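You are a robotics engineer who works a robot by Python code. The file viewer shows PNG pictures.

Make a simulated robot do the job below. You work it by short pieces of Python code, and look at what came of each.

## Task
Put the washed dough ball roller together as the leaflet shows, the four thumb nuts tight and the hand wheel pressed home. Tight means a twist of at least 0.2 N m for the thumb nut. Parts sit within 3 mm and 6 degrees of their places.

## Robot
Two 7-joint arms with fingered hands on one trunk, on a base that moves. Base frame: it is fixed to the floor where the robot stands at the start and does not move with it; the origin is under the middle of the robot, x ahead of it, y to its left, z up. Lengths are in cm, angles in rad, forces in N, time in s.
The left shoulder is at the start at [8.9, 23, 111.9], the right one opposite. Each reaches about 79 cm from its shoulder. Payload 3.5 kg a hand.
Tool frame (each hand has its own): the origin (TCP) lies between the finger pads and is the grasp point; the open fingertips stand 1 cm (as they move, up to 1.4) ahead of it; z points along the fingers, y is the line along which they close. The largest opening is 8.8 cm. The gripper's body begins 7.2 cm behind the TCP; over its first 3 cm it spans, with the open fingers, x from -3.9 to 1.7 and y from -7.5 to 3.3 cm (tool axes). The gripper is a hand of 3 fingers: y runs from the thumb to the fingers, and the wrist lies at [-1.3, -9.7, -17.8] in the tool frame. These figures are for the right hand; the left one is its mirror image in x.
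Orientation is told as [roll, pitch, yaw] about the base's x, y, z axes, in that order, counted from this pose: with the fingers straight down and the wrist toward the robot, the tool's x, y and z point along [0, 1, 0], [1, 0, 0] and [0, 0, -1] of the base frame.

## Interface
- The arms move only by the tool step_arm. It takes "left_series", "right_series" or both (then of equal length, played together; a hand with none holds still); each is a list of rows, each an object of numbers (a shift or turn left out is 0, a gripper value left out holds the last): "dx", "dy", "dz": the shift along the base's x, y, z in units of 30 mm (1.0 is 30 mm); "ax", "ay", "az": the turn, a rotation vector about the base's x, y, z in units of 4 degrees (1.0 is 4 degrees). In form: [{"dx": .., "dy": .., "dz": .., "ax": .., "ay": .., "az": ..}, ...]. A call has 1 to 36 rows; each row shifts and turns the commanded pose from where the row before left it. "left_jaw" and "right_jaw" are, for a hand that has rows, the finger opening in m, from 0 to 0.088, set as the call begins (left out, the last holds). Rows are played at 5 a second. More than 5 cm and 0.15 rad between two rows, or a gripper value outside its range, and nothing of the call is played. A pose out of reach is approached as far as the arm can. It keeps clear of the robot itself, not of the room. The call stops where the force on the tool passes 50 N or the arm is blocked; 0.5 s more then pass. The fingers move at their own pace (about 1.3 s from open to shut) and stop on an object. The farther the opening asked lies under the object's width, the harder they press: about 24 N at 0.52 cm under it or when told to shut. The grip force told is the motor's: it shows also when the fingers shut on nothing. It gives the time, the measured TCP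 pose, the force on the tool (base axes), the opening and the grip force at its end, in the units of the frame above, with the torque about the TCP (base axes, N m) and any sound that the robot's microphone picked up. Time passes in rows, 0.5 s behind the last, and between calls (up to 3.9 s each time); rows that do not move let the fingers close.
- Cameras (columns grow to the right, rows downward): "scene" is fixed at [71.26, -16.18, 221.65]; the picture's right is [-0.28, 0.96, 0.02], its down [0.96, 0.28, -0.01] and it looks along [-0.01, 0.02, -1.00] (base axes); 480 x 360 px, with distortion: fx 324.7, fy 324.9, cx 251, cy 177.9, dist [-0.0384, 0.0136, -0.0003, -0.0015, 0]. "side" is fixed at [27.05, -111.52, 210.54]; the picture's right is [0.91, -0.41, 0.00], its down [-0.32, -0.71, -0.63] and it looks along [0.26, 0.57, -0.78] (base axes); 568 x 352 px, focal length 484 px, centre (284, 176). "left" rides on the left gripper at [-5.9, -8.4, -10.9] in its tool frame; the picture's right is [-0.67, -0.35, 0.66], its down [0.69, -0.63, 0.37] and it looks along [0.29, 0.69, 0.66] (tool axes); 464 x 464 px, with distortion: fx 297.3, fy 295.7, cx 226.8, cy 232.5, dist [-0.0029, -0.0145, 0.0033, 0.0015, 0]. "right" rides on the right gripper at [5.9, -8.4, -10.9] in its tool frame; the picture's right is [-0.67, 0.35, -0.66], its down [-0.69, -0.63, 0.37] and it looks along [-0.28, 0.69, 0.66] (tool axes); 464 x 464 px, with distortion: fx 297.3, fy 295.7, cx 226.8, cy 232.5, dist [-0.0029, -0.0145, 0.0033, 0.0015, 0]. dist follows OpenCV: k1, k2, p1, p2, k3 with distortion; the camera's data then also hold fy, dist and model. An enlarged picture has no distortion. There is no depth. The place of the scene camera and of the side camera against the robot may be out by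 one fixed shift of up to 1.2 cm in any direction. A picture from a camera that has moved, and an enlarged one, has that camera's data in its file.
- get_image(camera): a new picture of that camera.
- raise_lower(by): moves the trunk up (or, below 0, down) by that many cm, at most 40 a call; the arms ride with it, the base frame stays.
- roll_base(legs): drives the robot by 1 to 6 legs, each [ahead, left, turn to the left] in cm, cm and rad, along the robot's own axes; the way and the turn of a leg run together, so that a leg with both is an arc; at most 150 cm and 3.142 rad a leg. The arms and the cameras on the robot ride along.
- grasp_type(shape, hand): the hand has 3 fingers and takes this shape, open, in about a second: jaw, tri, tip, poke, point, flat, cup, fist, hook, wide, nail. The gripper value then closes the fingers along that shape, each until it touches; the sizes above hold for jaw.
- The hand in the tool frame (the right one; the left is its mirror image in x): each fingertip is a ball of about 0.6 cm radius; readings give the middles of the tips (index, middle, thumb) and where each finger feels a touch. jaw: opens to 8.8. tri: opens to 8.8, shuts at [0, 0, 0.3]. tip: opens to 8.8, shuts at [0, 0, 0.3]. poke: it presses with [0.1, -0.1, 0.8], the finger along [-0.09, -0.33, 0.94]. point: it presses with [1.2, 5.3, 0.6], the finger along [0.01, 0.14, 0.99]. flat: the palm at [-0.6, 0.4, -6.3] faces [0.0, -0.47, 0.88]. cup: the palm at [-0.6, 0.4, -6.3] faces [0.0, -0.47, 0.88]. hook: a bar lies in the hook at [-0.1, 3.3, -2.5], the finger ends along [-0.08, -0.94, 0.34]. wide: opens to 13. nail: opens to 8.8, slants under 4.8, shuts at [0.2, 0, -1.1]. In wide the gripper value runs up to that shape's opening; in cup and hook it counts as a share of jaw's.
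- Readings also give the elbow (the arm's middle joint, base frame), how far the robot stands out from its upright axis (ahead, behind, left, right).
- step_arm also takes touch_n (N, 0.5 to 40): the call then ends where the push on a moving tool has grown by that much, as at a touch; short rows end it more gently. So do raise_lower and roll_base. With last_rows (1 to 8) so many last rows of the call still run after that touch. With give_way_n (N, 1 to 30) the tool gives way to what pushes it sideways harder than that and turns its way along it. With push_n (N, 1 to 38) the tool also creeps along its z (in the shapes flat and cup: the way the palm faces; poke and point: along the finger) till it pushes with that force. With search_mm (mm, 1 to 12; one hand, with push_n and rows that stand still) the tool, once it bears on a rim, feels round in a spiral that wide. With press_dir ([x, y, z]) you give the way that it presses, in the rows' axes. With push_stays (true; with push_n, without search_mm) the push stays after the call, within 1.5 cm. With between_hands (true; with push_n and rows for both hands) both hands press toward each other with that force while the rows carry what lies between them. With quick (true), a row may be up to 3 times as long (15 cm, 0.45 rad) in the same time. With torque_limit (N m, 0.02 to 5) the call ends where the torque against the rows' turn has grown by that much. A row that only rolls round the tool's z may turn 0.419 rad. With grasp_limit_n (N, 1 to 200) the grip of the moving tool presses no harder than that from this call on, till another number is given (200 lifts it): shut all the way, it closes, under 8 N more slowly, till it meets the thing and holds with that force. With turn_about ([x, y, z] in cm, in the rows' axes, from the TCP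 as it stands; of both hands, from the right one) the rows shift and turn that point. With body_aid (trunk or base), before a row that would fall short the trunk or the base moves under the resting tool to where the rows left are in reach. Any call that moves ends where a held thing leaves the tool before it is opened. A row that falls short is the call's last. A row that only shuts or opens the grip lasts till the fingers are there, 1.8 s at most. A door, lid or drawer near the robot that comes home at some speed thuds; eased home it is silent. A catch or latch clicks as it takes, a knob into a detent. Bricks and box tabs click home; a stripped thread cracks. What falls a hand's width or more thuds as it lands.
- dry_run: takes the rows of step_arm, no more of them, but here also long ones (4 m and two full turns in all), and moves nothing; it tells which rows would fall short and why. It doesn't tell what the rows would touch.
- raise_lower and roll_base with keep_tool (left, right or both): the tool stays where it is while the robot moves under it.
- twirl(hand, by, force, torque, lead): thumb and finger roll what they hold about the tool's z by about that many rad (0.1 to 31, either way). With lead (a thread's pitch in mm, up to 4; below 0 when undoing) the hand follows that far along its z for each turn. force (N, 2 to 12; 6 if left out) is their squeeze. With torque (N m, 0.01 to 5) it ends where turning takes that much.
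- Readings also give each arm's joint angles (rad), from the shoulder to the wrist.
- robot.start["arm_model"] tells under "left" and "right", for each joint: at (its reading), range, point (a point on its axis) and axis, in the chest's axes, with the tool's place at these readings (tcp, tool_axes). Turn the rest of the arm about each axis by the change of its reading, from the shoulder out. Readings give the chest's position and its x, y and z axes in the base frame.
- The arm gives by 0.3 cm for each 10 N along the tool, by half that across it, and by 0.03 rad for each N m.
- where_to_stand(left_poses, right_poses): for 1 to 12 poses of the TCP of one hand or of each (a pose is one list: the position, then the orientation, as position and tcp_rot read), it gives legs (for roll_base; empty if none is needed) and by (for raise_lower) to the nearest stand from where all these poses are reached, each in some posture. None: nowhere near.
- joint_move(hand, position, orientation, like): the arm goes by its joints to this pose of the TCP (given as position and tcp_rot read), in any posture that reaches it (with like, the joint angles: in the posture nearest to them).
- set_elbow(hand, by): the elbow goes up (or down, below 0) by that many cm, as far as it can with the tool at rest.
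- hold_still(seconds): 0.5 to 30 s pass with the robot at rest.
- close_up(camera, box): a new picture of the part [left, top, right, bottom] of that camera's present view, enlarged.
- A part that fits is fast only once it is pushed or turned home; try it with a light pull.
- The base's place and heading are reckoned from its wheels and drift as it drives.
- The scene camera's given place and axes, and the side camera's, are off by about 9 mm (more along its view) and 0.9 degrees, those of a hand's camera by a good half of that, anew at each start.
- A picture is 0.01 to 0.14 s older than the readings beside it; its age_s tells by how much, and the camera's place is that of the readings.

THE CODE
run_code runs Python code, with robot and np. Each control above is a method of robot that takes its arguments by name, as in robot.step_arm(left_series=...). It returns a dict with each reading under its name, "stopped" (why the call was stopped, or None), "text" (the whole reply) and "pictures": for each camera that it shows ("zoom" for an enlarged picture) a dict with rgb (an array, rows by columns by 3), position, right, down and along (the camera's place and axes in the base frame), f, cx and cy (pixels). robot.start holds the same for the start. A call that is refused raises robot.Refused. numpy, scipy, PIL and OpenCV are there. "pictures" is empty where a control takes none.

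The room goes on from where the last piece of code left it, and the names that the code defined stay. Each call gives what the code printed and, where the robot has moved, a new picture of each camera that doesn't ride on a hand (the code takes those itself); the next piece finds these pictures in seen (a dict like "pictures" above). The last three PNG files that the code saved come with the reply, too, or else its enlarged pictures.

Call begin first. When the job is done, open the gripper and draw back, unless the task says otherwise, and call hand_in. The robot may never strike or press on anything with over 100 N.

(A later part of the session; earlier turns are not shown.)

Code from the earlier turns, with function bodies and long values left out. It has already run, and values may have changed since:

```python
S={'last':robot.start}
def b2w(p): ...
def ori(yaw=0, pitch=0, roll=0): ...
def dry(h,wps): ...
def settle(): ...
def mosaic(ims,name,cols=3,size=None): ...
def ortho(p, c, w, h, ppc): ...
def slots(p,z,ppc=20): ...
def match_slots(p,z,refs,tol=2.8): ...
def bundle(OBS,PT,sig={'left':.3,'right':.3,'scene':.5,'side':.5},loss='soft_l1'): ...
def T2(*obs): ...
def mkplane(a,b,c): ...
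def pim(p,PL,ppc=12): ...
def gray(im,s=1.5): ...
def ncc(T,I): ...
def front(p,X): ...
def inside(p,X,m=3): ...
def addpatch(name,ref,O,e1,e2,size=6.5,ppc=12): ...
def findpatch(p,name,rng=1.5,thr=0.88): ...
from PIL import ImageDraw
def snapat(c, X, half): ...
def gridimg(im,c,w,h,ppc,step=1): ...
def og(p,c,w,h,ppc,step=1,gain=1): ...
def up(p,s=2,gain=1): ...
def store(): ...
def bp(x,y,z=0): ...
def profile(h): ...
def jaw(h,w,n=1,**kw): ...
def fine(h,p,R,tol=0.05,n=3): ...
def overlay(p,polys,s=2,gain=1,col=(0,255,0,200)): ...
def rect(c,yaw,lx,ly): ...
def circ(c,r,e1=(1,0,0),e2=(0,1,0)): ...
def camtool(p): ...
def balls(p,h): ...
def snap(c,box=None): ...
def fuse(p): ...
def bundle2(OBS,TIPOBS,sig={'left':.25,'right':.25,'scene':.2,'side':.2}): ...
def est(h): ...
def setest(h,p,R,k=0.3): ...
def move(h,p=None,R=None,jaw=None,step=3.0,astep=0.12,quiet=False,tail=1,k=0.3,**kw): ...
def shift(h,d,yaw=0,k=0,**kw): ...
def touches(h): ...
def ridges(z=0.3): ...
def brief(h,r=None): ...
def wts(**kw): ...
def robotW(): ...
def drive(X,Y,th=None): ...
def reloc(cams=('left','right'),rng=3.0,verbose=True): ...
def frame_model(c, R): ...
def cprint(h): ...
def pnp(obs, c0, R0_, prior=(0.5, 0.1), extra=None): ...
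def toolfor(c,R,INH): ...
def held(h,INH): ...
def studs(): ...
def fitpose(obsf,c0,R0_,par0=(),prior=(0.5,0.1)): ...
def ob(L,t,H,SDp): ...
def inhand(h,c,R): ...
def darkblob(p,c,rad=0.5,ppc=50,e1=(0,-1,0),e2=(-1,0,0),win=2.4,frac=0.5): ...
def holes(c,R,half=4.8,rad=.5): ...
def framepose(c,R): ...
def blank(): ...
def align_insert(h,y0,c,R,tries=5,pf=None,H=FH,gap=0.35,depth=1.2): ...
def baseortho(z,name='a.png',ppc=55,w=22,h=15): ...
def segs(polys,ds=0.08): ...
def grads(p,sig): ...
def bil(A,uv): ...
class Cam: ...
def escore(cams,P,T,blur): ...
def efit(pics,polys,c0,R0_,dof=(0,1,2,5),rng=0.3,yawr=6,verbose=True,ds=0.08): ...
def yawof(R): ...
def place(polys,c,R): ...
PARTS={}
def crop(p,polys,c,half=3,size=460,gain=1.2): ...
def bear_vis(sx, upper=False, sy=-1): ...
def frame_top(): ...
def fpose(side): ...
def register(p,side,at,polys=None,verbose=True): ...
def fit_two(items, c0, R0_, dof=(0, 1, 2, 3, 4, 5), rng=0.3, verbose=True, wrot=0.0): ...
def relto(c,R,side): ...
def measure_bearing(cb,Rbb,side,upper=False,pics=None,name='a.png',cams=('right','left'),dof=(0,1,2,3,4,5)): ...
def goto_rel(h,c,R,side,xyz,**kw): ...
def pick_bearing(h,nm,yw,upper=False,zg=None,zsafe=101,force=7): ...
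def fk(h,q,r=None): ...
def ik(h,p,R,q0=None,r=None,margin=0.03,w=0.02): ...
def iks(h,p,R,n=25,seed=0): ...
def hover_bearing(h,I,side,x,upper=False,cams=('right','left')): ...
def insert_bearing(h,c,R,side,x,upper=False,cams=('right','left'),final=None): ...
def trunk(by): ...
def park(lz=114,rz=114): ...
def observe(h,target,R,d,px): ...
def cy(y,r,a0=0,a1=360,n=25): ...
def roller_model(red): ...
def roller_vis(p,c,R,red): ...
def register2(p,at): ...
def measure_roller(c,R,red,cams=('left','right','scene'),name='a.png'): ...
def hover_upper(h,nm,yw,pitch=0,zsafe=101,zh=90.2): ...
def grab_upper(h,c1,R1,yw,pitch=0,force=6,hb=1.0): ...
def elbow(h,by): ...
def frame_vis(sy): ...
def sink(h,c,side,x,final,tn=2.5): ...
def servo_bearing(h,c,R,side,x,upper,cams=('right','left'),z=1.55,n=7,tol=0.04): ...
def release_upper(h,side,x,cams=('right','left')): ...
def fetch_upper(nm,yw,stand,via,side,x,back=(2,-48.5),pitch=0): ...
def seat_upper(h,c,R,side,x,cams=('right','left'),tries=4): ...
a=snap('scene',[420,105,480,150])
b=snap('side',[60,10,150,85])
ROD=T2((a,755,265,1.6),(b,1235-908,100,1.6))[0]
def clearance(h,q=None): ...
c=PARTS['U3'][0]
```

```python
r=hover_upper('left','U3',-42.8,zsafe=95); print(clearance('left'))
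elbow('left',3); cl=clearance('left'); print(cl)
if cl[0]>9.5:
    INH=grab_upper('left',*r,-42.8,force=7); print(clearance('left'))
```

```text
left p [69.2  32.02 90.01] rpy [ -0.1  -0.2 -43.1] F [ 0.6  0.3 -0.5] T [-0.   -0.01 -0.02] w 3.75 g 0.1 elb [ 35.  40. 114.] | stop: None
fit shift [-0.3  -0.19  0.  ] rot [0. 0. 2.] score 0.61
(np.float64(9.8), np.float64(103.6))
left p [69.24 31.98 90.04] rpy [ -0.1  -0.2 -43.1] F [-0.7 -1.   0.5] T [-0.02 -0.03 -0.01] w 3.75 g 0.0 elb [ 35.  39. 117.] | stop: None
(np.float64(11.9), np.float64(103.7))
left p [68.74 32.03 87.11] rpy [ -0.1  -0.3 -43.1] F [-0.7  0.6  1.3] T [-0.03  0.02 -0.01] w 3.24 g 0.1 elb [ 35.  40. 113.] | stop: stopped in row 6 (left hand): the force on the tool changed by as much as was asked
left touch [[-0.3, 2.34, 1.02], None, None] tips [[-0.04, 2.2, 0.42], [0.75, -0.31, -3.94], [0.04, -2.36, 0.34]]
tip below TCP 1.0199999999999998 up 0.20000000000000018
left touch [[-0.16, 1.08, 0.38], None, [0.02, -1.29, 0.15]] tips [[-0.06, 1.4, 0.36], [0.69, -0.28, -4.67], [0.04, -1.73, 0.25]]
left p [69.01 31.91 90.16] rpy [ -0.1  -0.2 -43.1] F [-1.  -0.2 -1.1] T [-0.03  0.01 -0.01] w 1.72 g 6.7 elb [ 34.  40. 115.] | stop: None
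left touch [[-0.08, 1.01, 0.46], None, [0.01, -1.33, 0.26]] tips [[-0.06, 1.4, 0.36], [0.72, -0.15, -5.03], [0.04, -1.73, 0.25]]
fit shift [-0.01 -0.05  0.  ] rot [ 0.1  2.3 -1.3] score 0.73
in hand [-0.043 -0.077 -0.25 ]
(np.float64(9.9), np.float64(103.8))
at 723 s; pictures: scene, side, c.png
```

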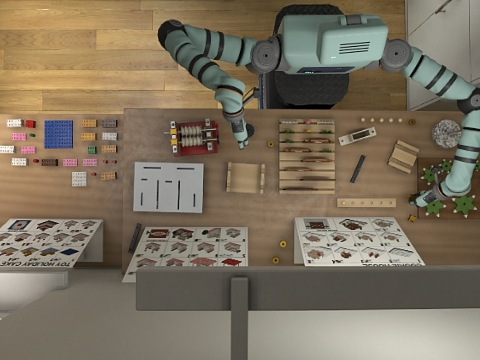

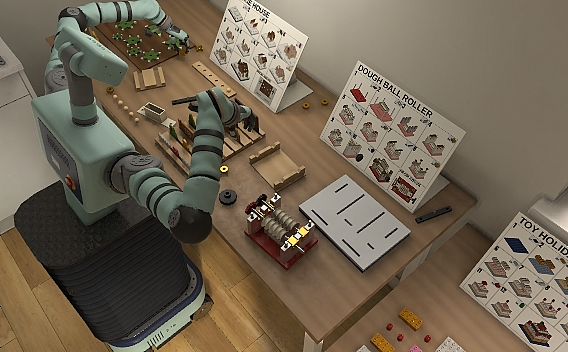

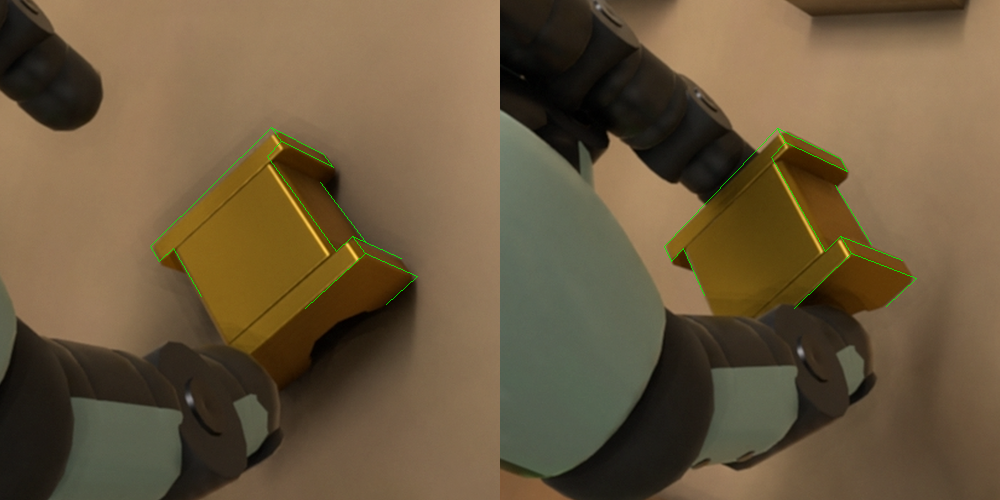

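```python
def bring(I,yw,side,x,back=(2,-46)):
    shift('left',[0,0,16],step=2,quiet=True); X,Y,_=robotW()
    move('left',[X+50,Y+24,112],ori((yw-84.9)/2),quiet=True); move('left',[X+43,Y+14,113],ori(-84.9),quiet=True)
    drive(*back); reloc(('right',))
    observe('right',bp(0,6.8*side,8),ori(45,-10),31,(130,190))
    return hover_bearing('left',I,side,x,True)
res=bring(INH,-42.8,1,2)
ok,c2,R2=seat_upper('left',*res,1,2); print(ok)
```

```text
robot [  1.99  -47.071   0.029]
reloc [ 0.326  0.605 -0.   ] [('r', 'A02'), ('r', 'A11'), ('r', 'A12'), ('r', 'A20'), ('r', 'A21'), ('r', 'A22'), ('r', 'A30'), ('r', 'A31'), ('r', 'A32'), ('r', 'P0'), ('r', 'P1'), ('r', 'P2'), ('r', 'P3')] rms 0.12 robot [  2.311 -46.458   0.029]
left p [ 46.15 -50.77  96.84] rpy [  1.5  -1.9 -85.2] F [-0.   0.3 -0.2] T [ 0.    0.01 -0.02] w 1.6 g 6.9 elb [ 38. -13. 120.] | stop: None
reg right [0.03 0.14 0.  ]
reg left [0.06 0.09 0.  ]
fit shift [-0.13 -0.05 -0.07] rot [-2.5  1.9  0.4] score 0.52
rel [1.838 0.006 2.153] [-2.212  2.178  0.371]
reg right [0.03 0.14 0.  ]
reg left [0.13 0.09 0.  ]
fit shift [0.   0.01 0.02] rot [-0.9 -0.9 -0.6] score 0.54
rel [2.005 0.007 1.873] [-0.954 -0.792 -0.59 ]
reg right [0.01 0.2  0.  ]
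reg left [0.15 0.06 0.  ]
fit shift [ 0.02 -0.02 -0.01] rot [ 1.6 -1.6 -0.6] score 0.55
rel [1.999 0.002 1.537] [ 0.468 -2.516 -1.236]
reg right [0.01 0.21 0.  ]
reg left [ 0.07 -0.02  0.  ]
fit shift [ 0.05 -0.03 -0.01] rot [ 0.3  0.  -0. ] score 0.54
rel [ 2.044 -0.031  1.539] [ 0.437 -0.76  -0.372]
reg right [0.03 0.16 0.  ]
reg left [0.05 0.1  0.  ]
fit shift [0.15 0.09 0.07] rot [ 1.6  0.8 -2.1] score 0.55
rel [2.149 0.061 1.617] [ 2.062 -0.039 -2.435]
reg right [0.04 0.18 0.  ]
reg left [0.02 0.1  0.  ]
fit shift [-0.13 -0.06 -0.04] rot [-1.   0.2  1.8] score 0.56
rel [ 1.899 -0.045  1.512] [-0.373  0.285  1.024]
reg right [0.04 0.17 0.  ]
reg left [0.14 0.01 0.  ]
fit shift [ 0.02  0.05 -0.07] rot [ 0.1 -0.9 -0.4] score 0.59
rel [2.01  0.049 1.484] [-0.419 -0.652  0.577]
aligned [ 2.027  0.038 -0.016] [-0.419 -0.652  0.577]
left p [ 46.19 -50.78  95.32] rpy [  1.7  -1.4 -83.3] F [-0.9 -0.7  0. ] T [ 0.02 -0.01  0.01] w 1.57 g 6.7 elb [ 38. -14. 121.] | stop: stopped in row 9 (left hand): the force on the tool changed by as much as was asked
top 0.65
left touch [[0.0, 1.02, 0.3], None, [-0.01, -1.24, 0.28]] tips [[0.05, 1.43, 0.4], [0.72, -0.15, -5.03], [0.01, -1.76, 0.34]]
reg right [0.01 0.2  0.  ]
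reg left [-0.01  0.1   0.  ]
fit shift [-0.14 -0.13  0.24] rot [ 0.8 -4.5  0.9] score 0.32
rel [ 1.845 -0.111  0.883] [ 0.31  -4.556  0.843]
caught; dx -0.05
reg right [0.01 0.18 0.  ]
reg left [0.1 0.1 0. ]
fit shift [-0.25  0.11 -0.41] rot [-0.9 -9.9  5.5] score 0.42
rel [1.767 0.138 1.173] [-2.313 -9.614  5.662]
reg right [0.04 0.22 0.  ]
reg left [ 0.17 -0.05  0.  ]
fit shift [-0.04 -0.05  0.08] rot [ 0.8 -3.  -1. ] score 0.49
rel [ 1.845 -0.015  1.631] [-0.154 -6.016  0.64 ]
reg right [0.03 0.26 0.  ]
reg left [0.02 0.03 0.  ]
fit shift [ 0.   -0.09  0.04] rot [ 0.4 -7.1 -1.4] score 0.55
rel [ 1.909 -0.096  1.592] [-0.321 -8.934 -1.157]
reg right [0.03 0.22 0.  ]
reg left [0.01 0.03 0.  ]
fit shift [ 0.01 -0.07  0.06] rot [ 1.5 -2.2 -1.5] score 0.57
rel [ 1.918 -0.092  1.606] [ 1.245 -5.004 -1.94 ]
reg right [0.02 0.23 0.  ]
reg left [-0.09  0.01  0.  ]
fit shift [ 0.04  0.08 -0.03] rot [-0.7  1.2  0.7] score 0.57
rel [1.974 0.051 1.516] [-0.204 -0.201  0.17 ]
aligned [1.979 0.046 0.016] [-0.204 -0.201  0.17 ]
left p [ 46.35 -50.84  95.5 ] rpy [-19.1  -1.4 -85.2] F [ 0.6 -0.5 -0.2] T [0.01 0.01 0.01] w 1.56 g 7.3 elb [ 40. -14. 115.] | stop: stopped in row 9 (left hand): the force on the tool changed by as much as was asked
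top 0.89
left touch [[-0.07, 0.98, 0.39], None, [-0.04, -1.33, 0.3]] tips [[0.05, 1.43, 0.4], [0.72, -0.15, -5.03], [-0.02, -1.71, 0.25]]
reg right [0.03 0.22 0.  ]
reg left [-0.08 -0.05  0.  ]
fit shift [-0.01 -0.13  0.04] rot [0.8 2.9 1. ] score 0.34
rel [ 1.976 -0.127  0.938] [1.152 2.764 1.051]
caught; dx 0.0
reg right [0.02 0.23 0.  ]
reg left [0.03 0.15 0.  ]
fit shift [ 0.01  0.09 -0.1 ] rot [-1.5  8.1  0.4] score 0.49
rel [2.018 0.088 1.536] [-0.688  8.199  0.391]
reg right [0.03 0.25 0.  ]
reg left [-0.13  0.08  0.  ]
fit shift [ 0.08 -0.05 -0.03] rot [ 0.5 -1.3 -2.5] score 0.59
rel [ 2.105 -0.038  1.517] [ 0.139  1.131 -2.342]
reg right [-0.01  0.1   0.  ]
reg left [0. 0. 0.]
fit shift [-0.1  -0.03  0.01] rot [ 1.3 -1.9 -0.3] score 0.58
rel [ 1.926 -0.032  1.561] [ 1.183 -1.654 -0.997]
reg right [0.01 0.11 0.  ]
reg left [ 0.08 -0.05  0.  ]
fit shift [-0.01  0.02 -0.03] rot [-0.2 -0.2  0.1] score 0.6
rel [1.969 0.015 1.522] [ 0.099 -0.705 -0.162]
aligned [1.988 0.017 0.022] [ 0.099 -0.705 -0.162]
left p [ 46.31 -50.72  95.32] rpy [-13.5  -1.5 -83.2] F [ 0.3 -0.5 -2.1] T [-0.01 -0.01 -0.03] w 1.61 g 7.1 elb [ 40. -13. 116.] | stop: stopped in row 10 (left hand): the force on the tool changed by as much as was asked
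top 0.6
left touch [[-0.12, 1.07, 0.37], None, [-0.14, -1.27, 0.27]] tips [[-0.2, 1.35, 0.36], [0.72, -0.15, -5.03], [-0.06, -1.68, 0.27]]
reg right [-0.04  0.13  0.  ]
reg left [-0.09  0.07  0.  ]
fit shift [-0.02  0.01  0.03] rot [-0.4  1.   1.1] score 0.55
rel [1.979 0.015 0.633] [-0.246  1.019  1.069]
True
at 767 s; pictures: scene, side, a.png
```

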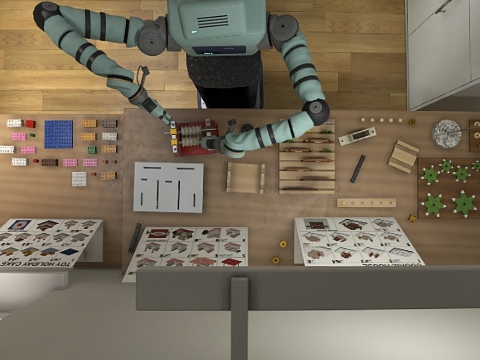

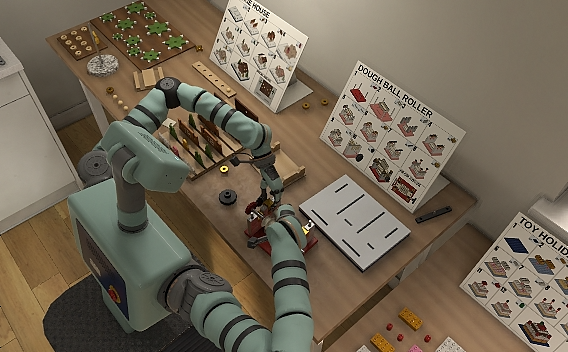

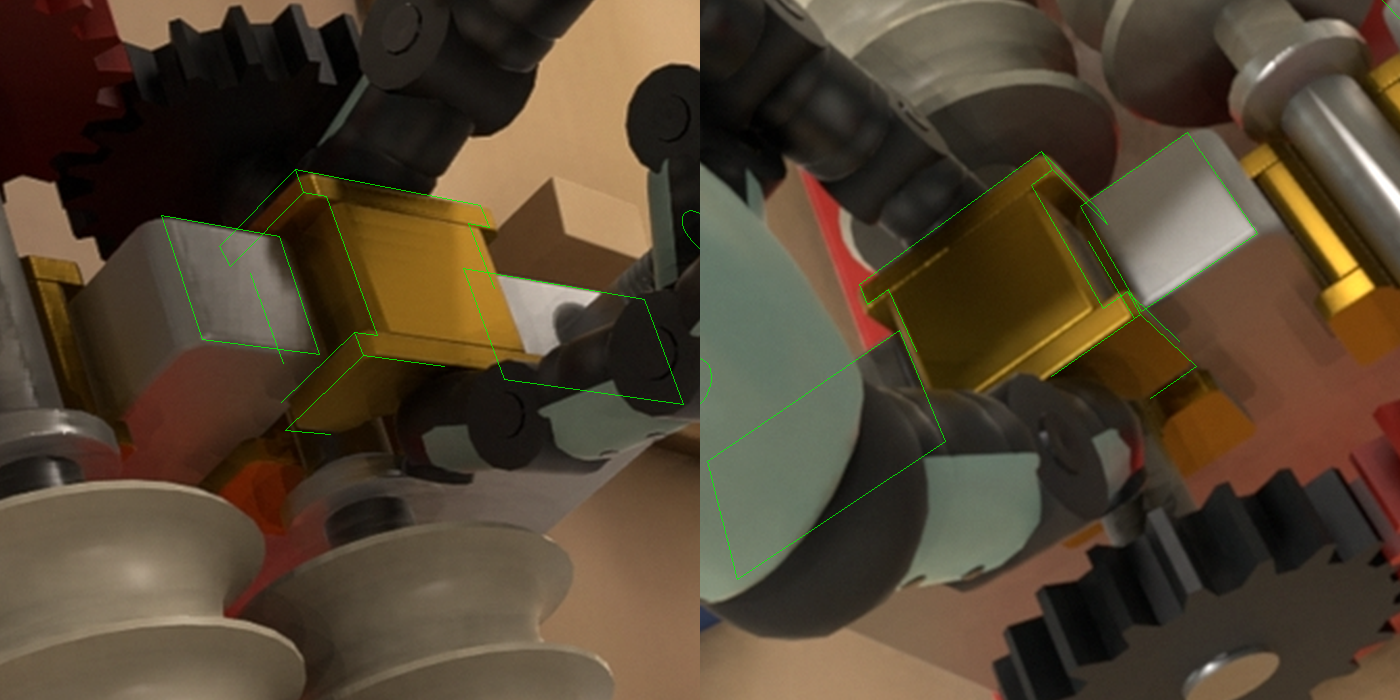

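```python
def release_upper(h,side,x,cams=('right','left'),w=2.9):
    jaw(h,w); cprint(h); shift(h,[0,0,2.2],step=.4,touch_n=4,quiet=True); settle()
    cf,Rf=fpose(side); c,R=measure_bearing(cf+Rf@[x,0,0.05],Rf,side,True,cams=cams); shift(h,[0,0,9],quiet=True); return c,R
c2,R2=release_upper('left',1,2)
```

```text
left touch [None, None, [0.1, -2.99, -0.17]] tips [[0.02, 2.0, 0.33], [0.68, -0.39, -3.99], [-0.04, -2.07, 0.31]]
reg right [0.02 0.08 0.  ]
reg left [-0.05  0.03  0.  ]
fit shift [ 0.05  0.03 -0.05] rot [ 0.8  2.6 -0.6] score 0.56
rel [ 2.048  0.025 -0.003] [ 1.021  2.488 -0.622]
at 772 s; pictures: scene, side, a.png
```

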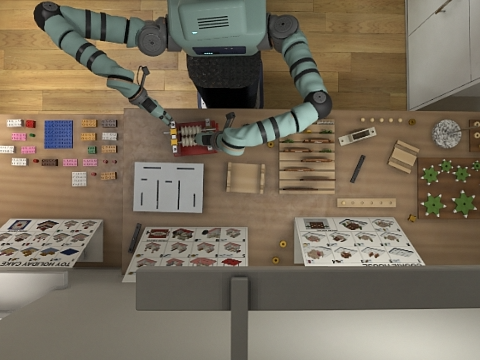

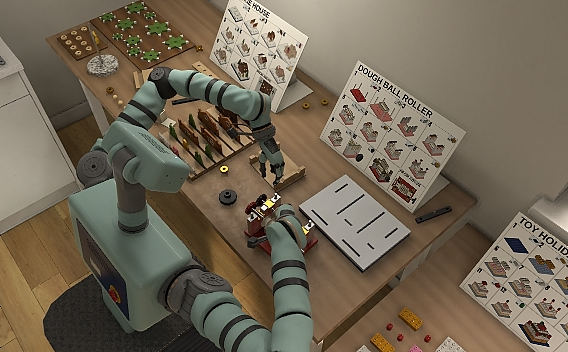

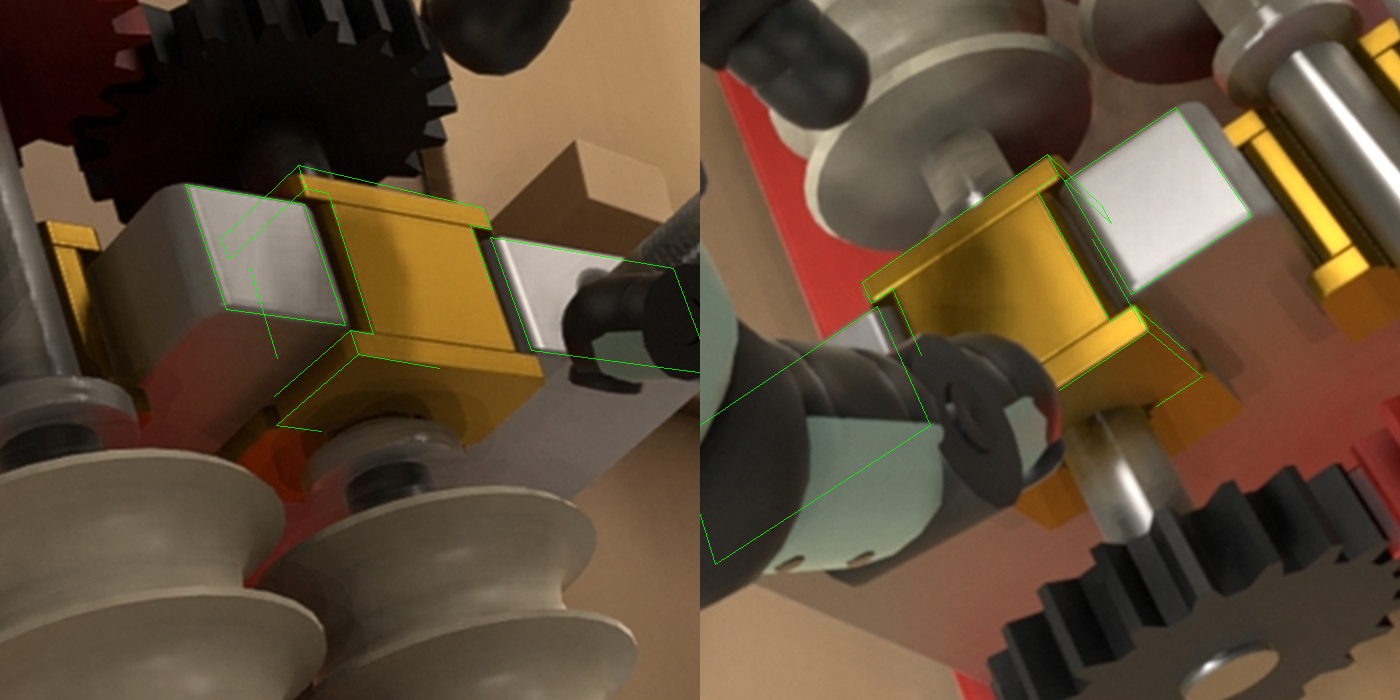

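```python
park(); drive(10,-8); reloc()
c=PARTS['U4'][0]; ps=snapat('scene',c,6)
Q=ori(64.9)
I=og(ps,[c[0],c[1],87.2],14,12,55); d=ImageDraw.Draw(I)
def mark(d,X,r,cen,w,h,ppc,col='lime'):
    u=(cen[1]+w/2-X[1])*ppc; v=(cen[0]+h/2-X[0])*ppc; d.ellipse([u-r*ppc,v-r*ppc,u+r*ppc,v+r*ppc],outline=col)
for t in[(0,2.3,0),(0,2.9,0),(0,-2.3,0)]: mark(d,c+Q@np.array(t),0.65,c,14,12,55)
I.save('a.png')
```

```text
robot [ 9.882 -7.99   0.034]
reloc [ 0.032 -0.125  0.003] [('l', 'B00'), ('l', 'B01'), ('l', 'B02'), ('l', 'B10'), ('l', 'B11'), ('l', 'B12'), ('l', 'B20'), ('l', 'B21'), ('l', 'B22'), ('l', 'B31'), ('l', 'B32'), ('r', 'B31'), ('r', 'B32'), ('r', 'P0'), ('r', 'P3'), ('r', 'P4')] rms 0.27 robot [ 9.917 -8.232  0.037]
at 781 s; pictures: scene, side, a.png
```

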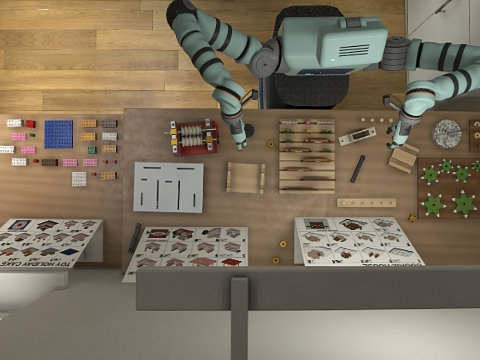

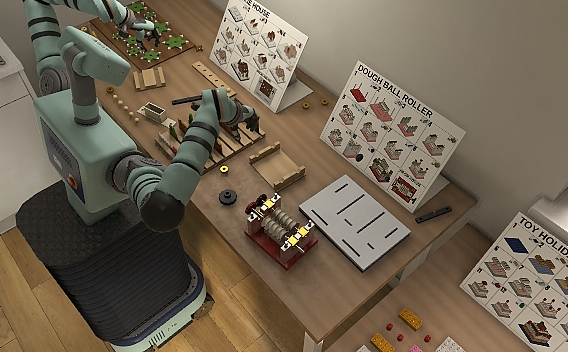

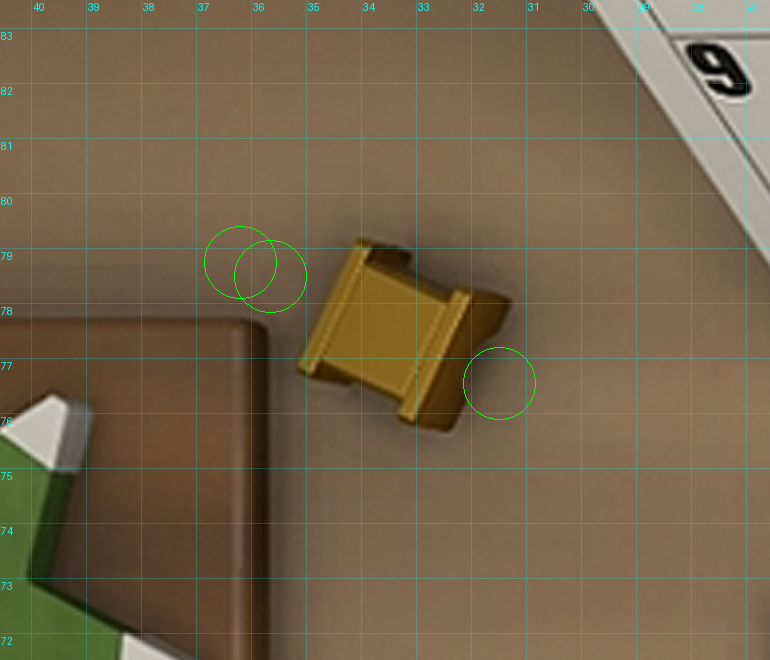

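```python
move('left',[62,24,110],ori(40),quiet=True); move('left',[74,30,106],ori(61),quiet=True)
r=hover_upper('left','U4',61,zsafe=101)
up(snapat('side',[78,28,93],10),1.6,1.3).save('b.png')
if r is not None and not S['last']['stopped']: INH=grab_upper('left',*r,61,force=7)
```

```text
left p [77.64 33.63 89.97] rpy [-0.1  0.2 61.2] F [-0.5 -0.2 -1.1] T [ 0.03 -0.01  0.03] w 3.81 g 0.0 elb [ 44.  31. 116.] | stop: None
fit shift [-0.15 -0.23  0.  ] rot [0.  0.  5.4] score 0.5
left p [77.45 33.3  86.87] rpy [-0.1  0.1 61.2] F [0.1 0.3 0.3] T [0.08 0.02 0.02] w 3.44 g 0.1 elb [ 45.  30. 115.] | stop: stopped in row 8 (left hand): the force on the tool changed by as much as was asked
left touch [[-0.17, 2.42, 0.98], None, None] tips [[-0.06, 2.24, 0.33], [0.7, -0.42, -3.87], [0.03, -2.3, 0.22]]
tip below TCP 0.98 up 0.24
left touch [[0.07, 1.26, 0.28], None, [-0.04, -1.08, 0.2]] tips [[-0.08, 1.61, 0.26], [0.71, -0.2, -4.8], [-0.03, -1.68, 0.22]]
left p [77.3  33.24 90.1 ] rpy [-0.1  0.2 61.2] F [ 0.9 -0.6  0.2] T [-0.04  0.01 -0.03] w 2.04 g 7.4 elb [ 44.  30. 116.] | stop: None
left touch [[0.02, 1.17, 0.35], None, [0.02, -1.09, 0.19]] tips [[-0.08, 1.61, 0.26], [0.71, -0.2, -4.8], [-0.03, -1.68, 0.22]]
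fit shift [-0.07  0.16  0.  ] rot [-2.8 -2.6 -1.8] score 0.51
in hand [ 0.134  0.004 -0.25 ]
at 801 s; pictures: scene, side, b.png, c.png
```

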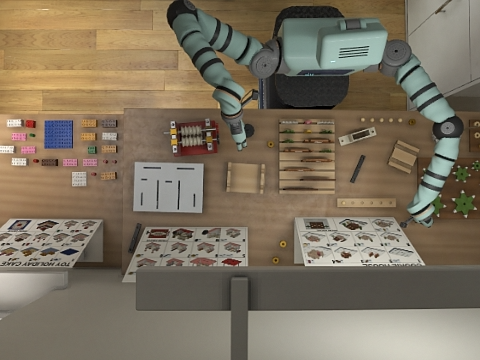

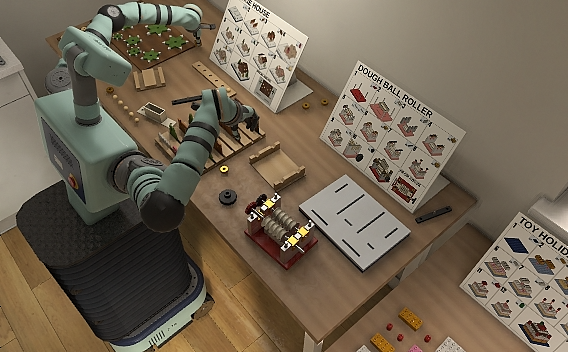

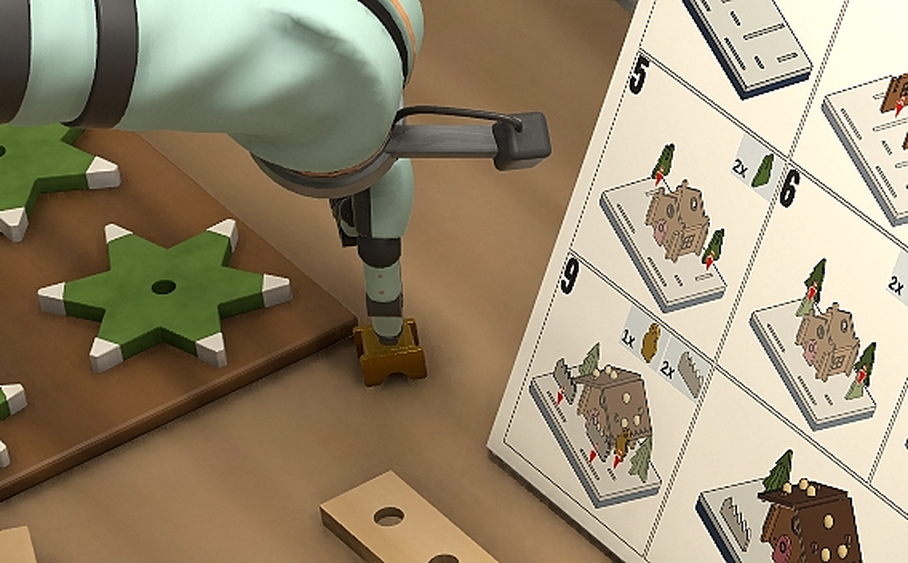

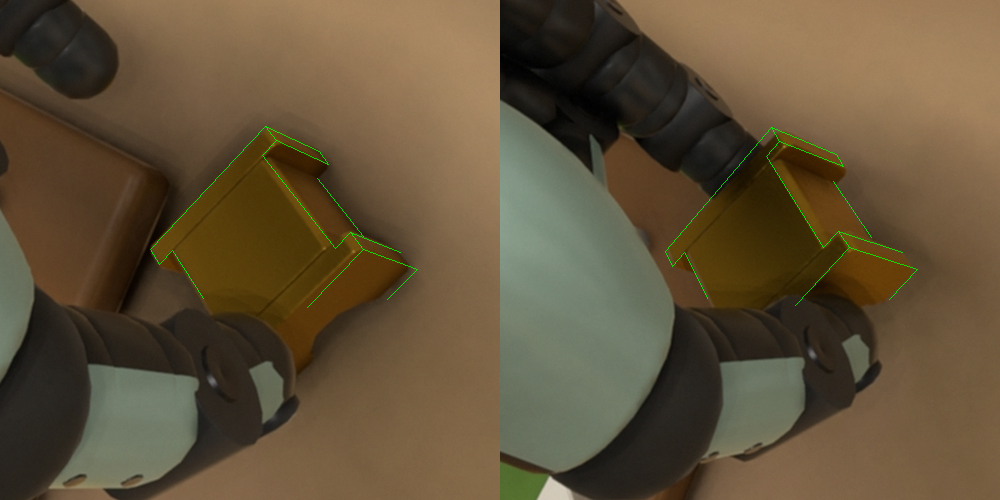

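```python
res=bring(INH,61,1,-2)
print(res)
brief('left'); cprint('left')
```

```text
robot [  1.22  -47.305   0.032]
reloc [ 0.299  0.458 -0.002] [('r', 'A11'), ('r', 'A12'), ('r', 'A20'), ('r', 'A21'), ('r', 'A22'), ('r', 'A30'), ('r', 'A31'), ('r', 'A32'), ('r', 'P0'), ('r', 'P1'), ('r', 'P2'), ('r', 'P3'), ('r', 'P4')] rms 0.13 robot [  1.519 -46.767   0.03 ]
left p [ 42.28 -51.33  96.72] rpy [  3.6  -0.7 -87.8] F [-0.2  0.9 -0.6] T [0.01 0.03 0.03] w 1.89 g 7.5 elb [ 38. -14. 121.] | stop: None
reg right [-0.06  0.03  0.  ]
reg left [-0.    0.03  0.  ]
fit shift [ 0.16  0.   -0.28] rot [-1.4 -0.2 -3.6] score 0.61
rel [-1.794 -0.052  1.907] [-1.346 -0.139 -3.622]
(array([ 42.436, -51.245,  96.717]), array([[ 0.999, -0.036, -0.003],
       [ 0.036,  0.999,  0.023],
       [ 0.002, -0.023,  1.   ]]))
left p [ 42.28 -51.32  96.74] rpy [  3.6  -0.9 -87.8] F [-0.1 -0.4 -0.6] T [ 0.02 -0.01  0.01] w 1.89 g 7.1 elb [ 38. -14. 121.] | stop: None
left touch [[0.0, 1.11, 0.32], None, [0.04, -1.19, 0.32]] tips [[-0.04, 1.54, 0.34], [0.69, -0.14, -4.89], [-0.03, -1.73, 0.19]]
at 820 s; pictures: scene, side, a.png
```

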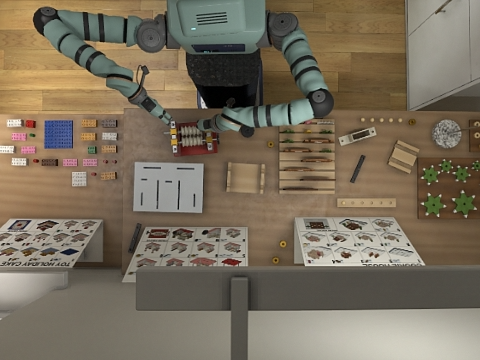

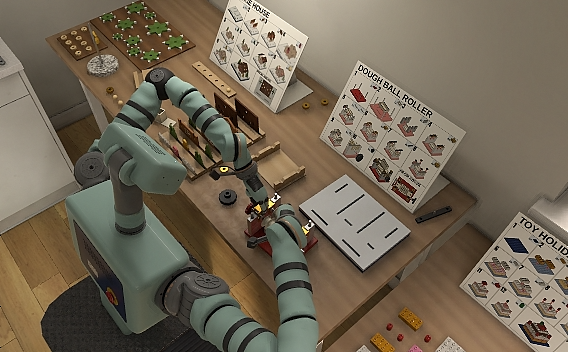

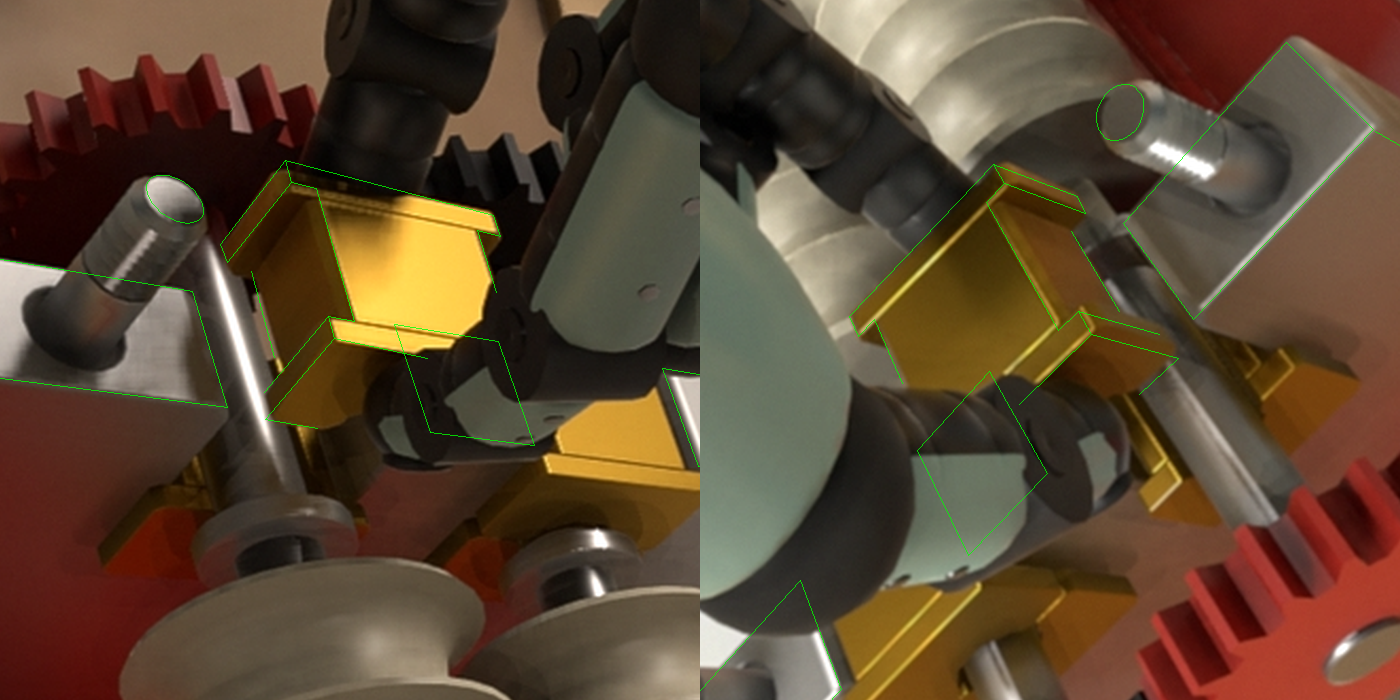

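```python
ok,c2,R2=seat_upper('left',*res,1,-2)
print(ok,c2,R2)
```

```text
reg right [-0.06  0.04  0.  ]
reg left [0.05 0.14 0.  ]
fit shift [ 0.01 -0.03  0.06] rot [-0.2  0.4 -0.1] score 0.62
rel [-1.995 -0.034  1.907] [-0.117  0.371 -0.14 ]
reg right [-0.06  0.04  0.  ]
reg left [0.04 0.06 0.  ]
fit shift [ 0.01 -0.13 -0.08] rot [0.8 0.2 3.3] score 0.61
rel [-1.992 -0.136  1.473] [0.667 0.51  3.132]
reg right [-0.07  0.04  0.  ]
reg left [0.   0.13 0.  ]
fit shift [0.02 0.   0.05] rot [-0.5 -0.8 -2. ] score 0.61
rel [-1.982 -0.028  1.601] [-0.422 -0.577 -1.073]
aligned [-1.967 -0.039  0.101] [-0.422 -0.577 -1.073]
left p [ 42.06 -51.19  95.73] rpy [  3.7  -0.5 -86.2] F [-0.7  0.8  0.8] T [-0.02  0.01  0.06] w 2.18 g 7.5 elb [ 38. -13. 121.] | stop: stopped in row 8 (left hand): the force on the tool changed by as much as was asked
top 0.93
left touch [[0.06, 1.23, 0.29], None, [-0.12, -1.21, 0.23]] tips [[0.01, 1.49, 0.29], [0.69, -0.14, -4.89], [-0.12, -1.61, 0.09]]
reg right [-0.07  0.02  0.  ]
reg left [0.05 0.04 0.  ]
fit shift [-0.21 -0.04  0.11] rot [-0.3 -5.9  0.3] score 0.61
rel [-2.211 -0.018  1.041] [-0.868 -5.871  0.369]
caught; dx -0.05
reg right [-0.06  0.04  0.  ]
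reg left [-0.03  0.13  0.  ]
fit shift [ 0.    0.09 -0.18] rot [ 2.1 -4.5 -1.4] score 0.63
rel [-1.99   0.087  1.56 ] [ 1.675 -4.707 -1.507]
reg right [-0.06  0.04  0.  ]
reg left [0.04 0.08 0.  ]
fit shift [-0.   -0.02  0.07] rot [-0.   0.4 -0.3] score 0.61
rel [-2.055 -0.007  1.622] [ 0.524 -1.002 -0.689]
aligned [-2.028  0.006  0.122] [ 0.524 -1.002 -0.689]
left p [ 41.94 -51.14  95.39] rpy [  0.5  -1.4 -85.3] F [ 0.9  0.8 -0.4] T [ 0.03 -0.02 -0.01] w 2.27 g 7.3 elb [ 38. -13. 120.] | stop: stopped in row 13 (left hand): the force on the tool changed by as much as was asked
top 0.58
left touch [[0.09, 1.2, 0.26], None, [0.05, -1.21, 0.14]] tips [[0.01, 1.48, 0.35], [0.69, -0.14, -4.89], [-0.19, -1.56, 0.19]]
reg right [-0.06  0.05  0.  ]
reg left [-0.1   0.03  0.  ]
fit shift [-0.04 -0.   -0.09] rot [-1.6  1.1  1.6] score 0.56
rel [-2.036  0.002  0.492] [-1.455  1.254  1.622]
True [ 42.189 -51.215  95.302] [[ 0.992 -0.128  0.018]
 [ 0.127  0.991  0.028]
 [-0.022 -0.025  0.999]]
at 833 s; pictures: scene, side, a.png
```

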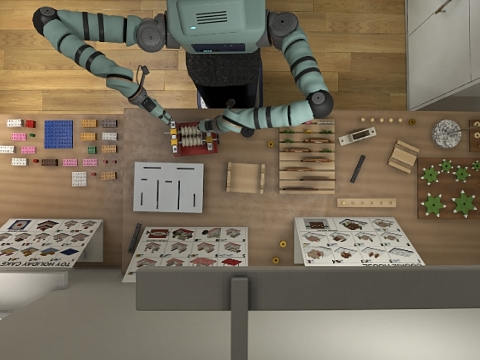

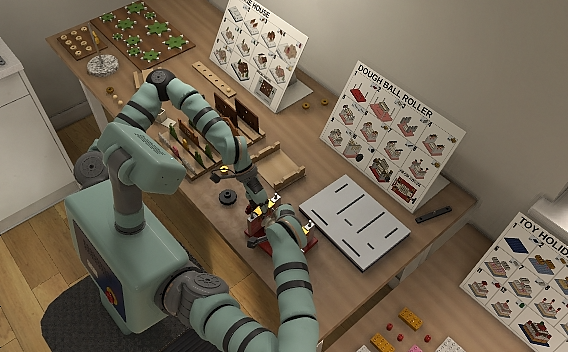

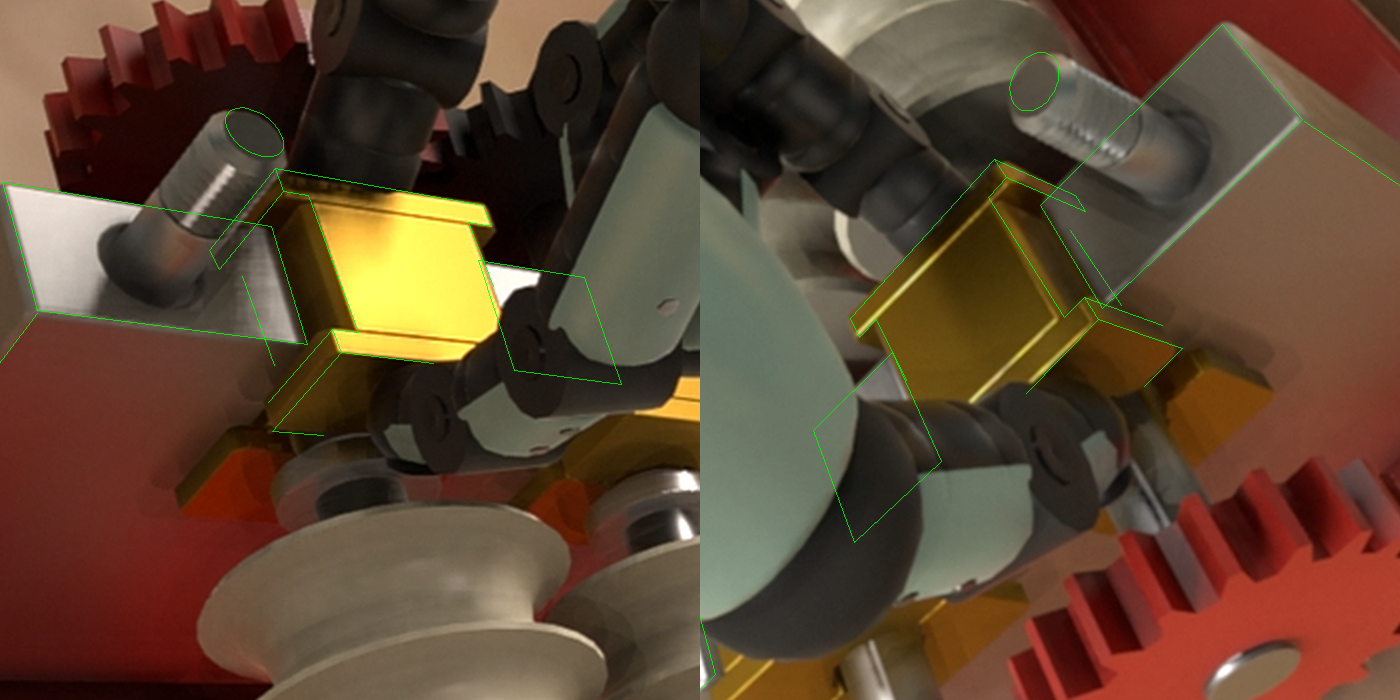

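```python
release_upper('left',1,-2)
brief('left');brief('right')
```

```text
left touch [[0.0, 2.88, -0.07], None, None] tips [[0.02, 1.97, 0.24], [0.69, -0.16, -4.41], [-0.01, -2.0, 0.27]]
reg right [-0.07  0.05  0.  ]
reg left [-0.05  0.04  0.  ]
fit shift [-0.07  0.01 -0.07] rot [ 0.5  3.3 -1.2] score 0.55
rel [-2.07   0.019 -0.021] [ 0.78   3.273 -1.137]
left p [ 41.99 -51.1  106.53] rpy [  0.5  -1.4 -85.3] F [-0.4 -0.4  0.5] T [ 0.01  0.02 -0.01] w 3.01 g 0.1 elb [ 36. -13. 124.] | stop: None
right p [ 39.45 -65.2  106.38] rpy [  0.4 -10.3  44.8] F [1.  0.3 0.3] T [-0.01 -0.02 -0.01] w 3.42 g 0.1 elb [ 13. -98. 121.] | stop: None
at 837 s; pictures: scene, side, a.png
```

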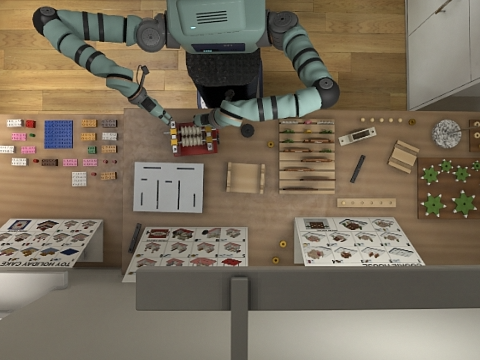

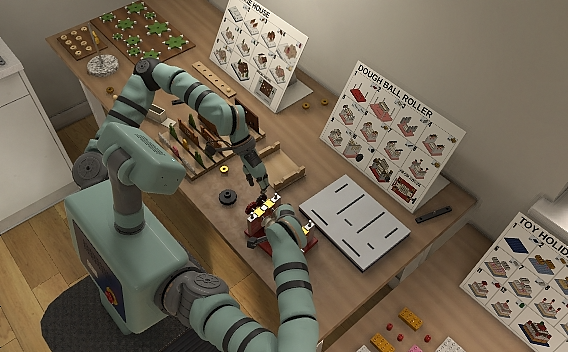

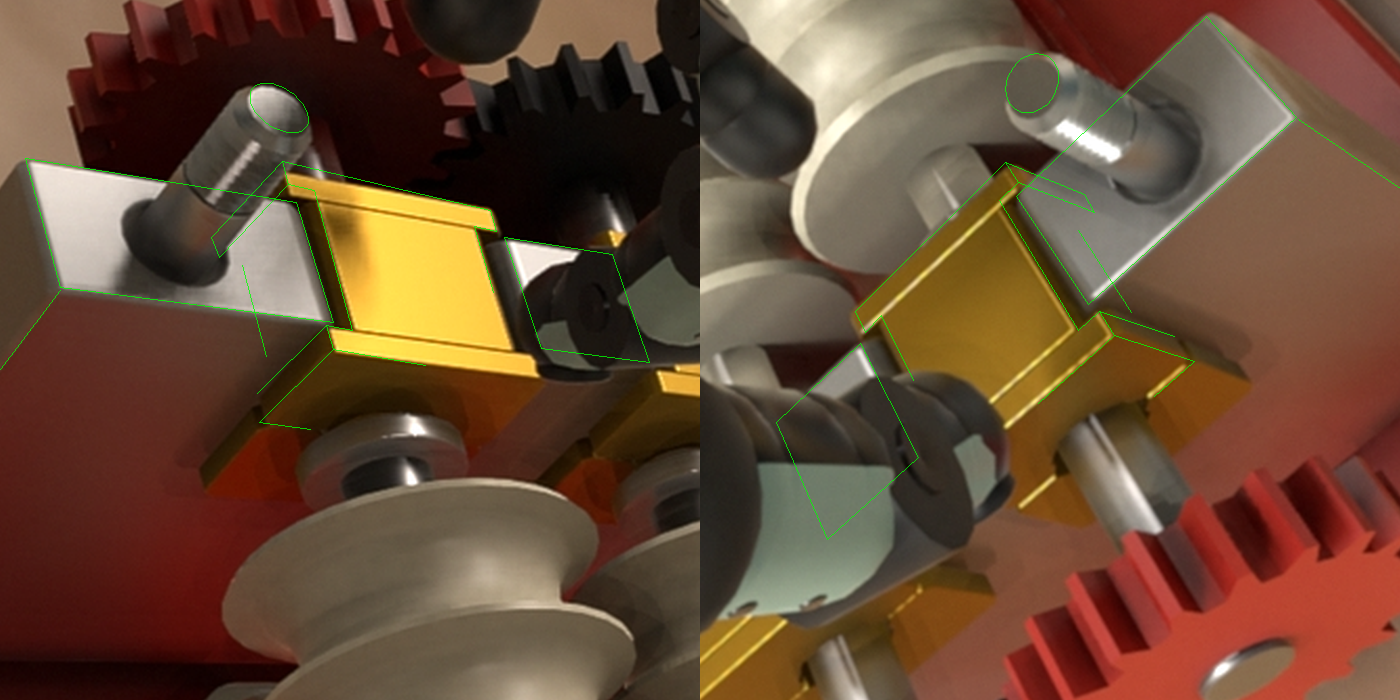

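```python
import inspect
park()
```

```text
save (p, name)
zoom (cam, box, name=None, scale=2)
ray (p, u, v)
onz (p, u, v, z)
proj (p, X)
tri (rays)
R_ (p, u, v, s)
Z_ (p, u, v, s, z)
rpy2R (r)
R2rpy (R)
upd (r)
pose (h, r=None)
Rz (a)
Ry (a)
Rx (a)
b2w (p)
w2b (p)
wpose (h, r=None)
ori (yaw=0, pitch=0, roll=0)
rows_between (p0, Ra, p1, Rb, step=3.0, astep=0.12, n=None, ease=True)
brief (h, r=None)
dry (h, wps)
lookpose (h, P, R, d, px=(227, 232))
snap (c, box=None)
settle ()
mosaic (ims, name, cols=3, size=None)
camW (p, dl=None)
pj (p, X, dl=None)
rw (p, u, v, s=1)
atz (p, u, v, z, s=1)
plane_img (p, O, e1, e2, w, h, ppc)
ortho (p, c, w, h, ppc)
slots (p, z, ppc=20)
match_slots (p, z, refs, tol=2.8)
bundle (OBS, PT, sig={'left': 0.3, 'right': 0.3, 'scene': 0.5, 'side': 0.5}, loss='soft_l1')
T2 (*obs)
mkplane (a, b, c)
pim (p, PL, ppc=12)
gray (im, s=1.5)
ncc (T, I)
front (p, X)
inside (p, X, m=3)
addpatch (name, ref, O, e1, e2, size=6.5, ppc=12)
findpatch (p, name, rng=1.5, thr=0.88)
snapat (c, X, half)
gridimg (im, c, w, h, ppc, step=1)
og (p, c, w, h, ppc, step=1, gain=1)
up (p, s=2, gain=1)
store ()
bp (x, y, z=0)
profile (h)
jaw (h, w, n=1, **kw)
fine (h, p, R, tol=0.05, n=3)
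overlay (p, polys, s=2, gain=1, col=(0, 255, 0, 200))
rect (c, yaw, lx, ly)
circ (c, r, e1=(1, 0, 0), e2=(0, 1, 0))
camtool (p)
balls (p, h)
_snap0 (c, box=None)
fuse (p)
bundle2 (OBS, TIPOBS, sig={'left': 0.25, 'right': 0.25, 'scene': 0.2, 'side': 0.2})
est (h)
setest (h, p, R, k=0.3)
shift (h, d, yaw=0, k=0, **kw)
touches (h)
ridges (z=0.3)
wts (**kw)
robotW ()
drive (X, Y, th=None)
reloc (cams=('left', 'right'), rng=3.0, verbose=True)
frame_model (c, R)
cprint (h)
pnp (obs, c0, R0_, prior=(0.5, 0.1), extra=None)
toolfor (c, R, INH)
held (h, INH)
studs ()
fitpose (obsf, c0, R0_, par0=(), prior=(0.5, 0.1))
ob (L, t, H, SDp)
inhand (h, c, R)
darkblob (p, c, rad=0.5, ppc=50, e1=(0, -1, 0), e2=(-1, 0, 0), win=2.4, frac=0.5)
holes (c, R, half=4.8, rad=0.5)
framepose (c, R)
blank ()
align_insert (h, y0, c, R, tries=5, pf=None, H=7.41, gap=0.35, depth=1.2)
baseortho (z, name='a.png', ppc=55, w=22, h=15)
segs (polys, ds=0.08)
grads (p, sig)
bil (A, uv)
escore (cams, P, T, blur)
efit (pics, polys, c0, R0_, dof=(0, 1, 2, 5), rng=0.3, yawr=6, verbose=True, ds=0.08)
yawof (R)
place (polys, c, R)
crop (p, polys, c, half=3, size=460, gain=1.2)
bear_vis (sx, upper=False, sy=-1)
frame_top ()
fpose (side)
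frame_vis (sy)
register (p, side, at, polys=None, verbose=True)
fit_two (items, c0, R0_, dof=(0, 1, 2, 3, 4, 5), rng=0.3, verbose=True, wrot=0.0)
relto (c, R, side)
measure_bearing (cb, Rbb, side, upper=False, pics=None, name='a.png', cams=('right', 'left'), dof=(0, 1, 2, 3, 4, 5))
goto_rel (h, c, R, side, xyz, **kw)
pick_bearing (h, nm, yw, upper=False, zg=None, zsafe=101, force=7)
fk (h, q, r=None)
ik (h, p, R, q0=None, r=None, margin=0.03, w=0.02)
iks (h, p, R, n=25, seed=0)
hover_bearing (h, I, side, x, upper=False, cams=('right', 'left'))
insert_bearing (h, c, R, side, x, upper=False, cams=('right', 'left'), final=None)
trunk (by)
park (lz=114, rz=114)
observe (h, target, R, d, px)
cy (y, r, a0=0, a1=360, n=25)
roller_model (red)
roller_vis (p, c, R, red)
register2 (p, at)
measure_roller (c, R, red, cams=('left', 'right', 'scene'), name='a.png')
hover_upper (h, nm, yw, pitch=0, zsafe=101, zh=90.2)
grab_upper (h, c1, R1, yw, pitch=0, force=6, hb=1.0)
elbow (h, by)
servo_bearing (h, c, R, side, x, upper, cams=('right', 'left'), z=1.55, n=7, tol=0.04)
sink (h, c, side, x, final, tn=2.5)
release_upper (h, side, x, cams=('right', 'left'), w=2.9)
fetch_upper (nm, yw, stand, via, side, x, back=(2, -48.5), pitch=0)
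seat_upper (h, c, R, side, x, cams=('right', 'left'), tries=4)
clearance (h, q=None)
bring (I, yw, side, x, back=(2, -46))
mark (d, X, r, cen, w, h, ppc, col='lime')
at 843 s; pictures: scene, side
```

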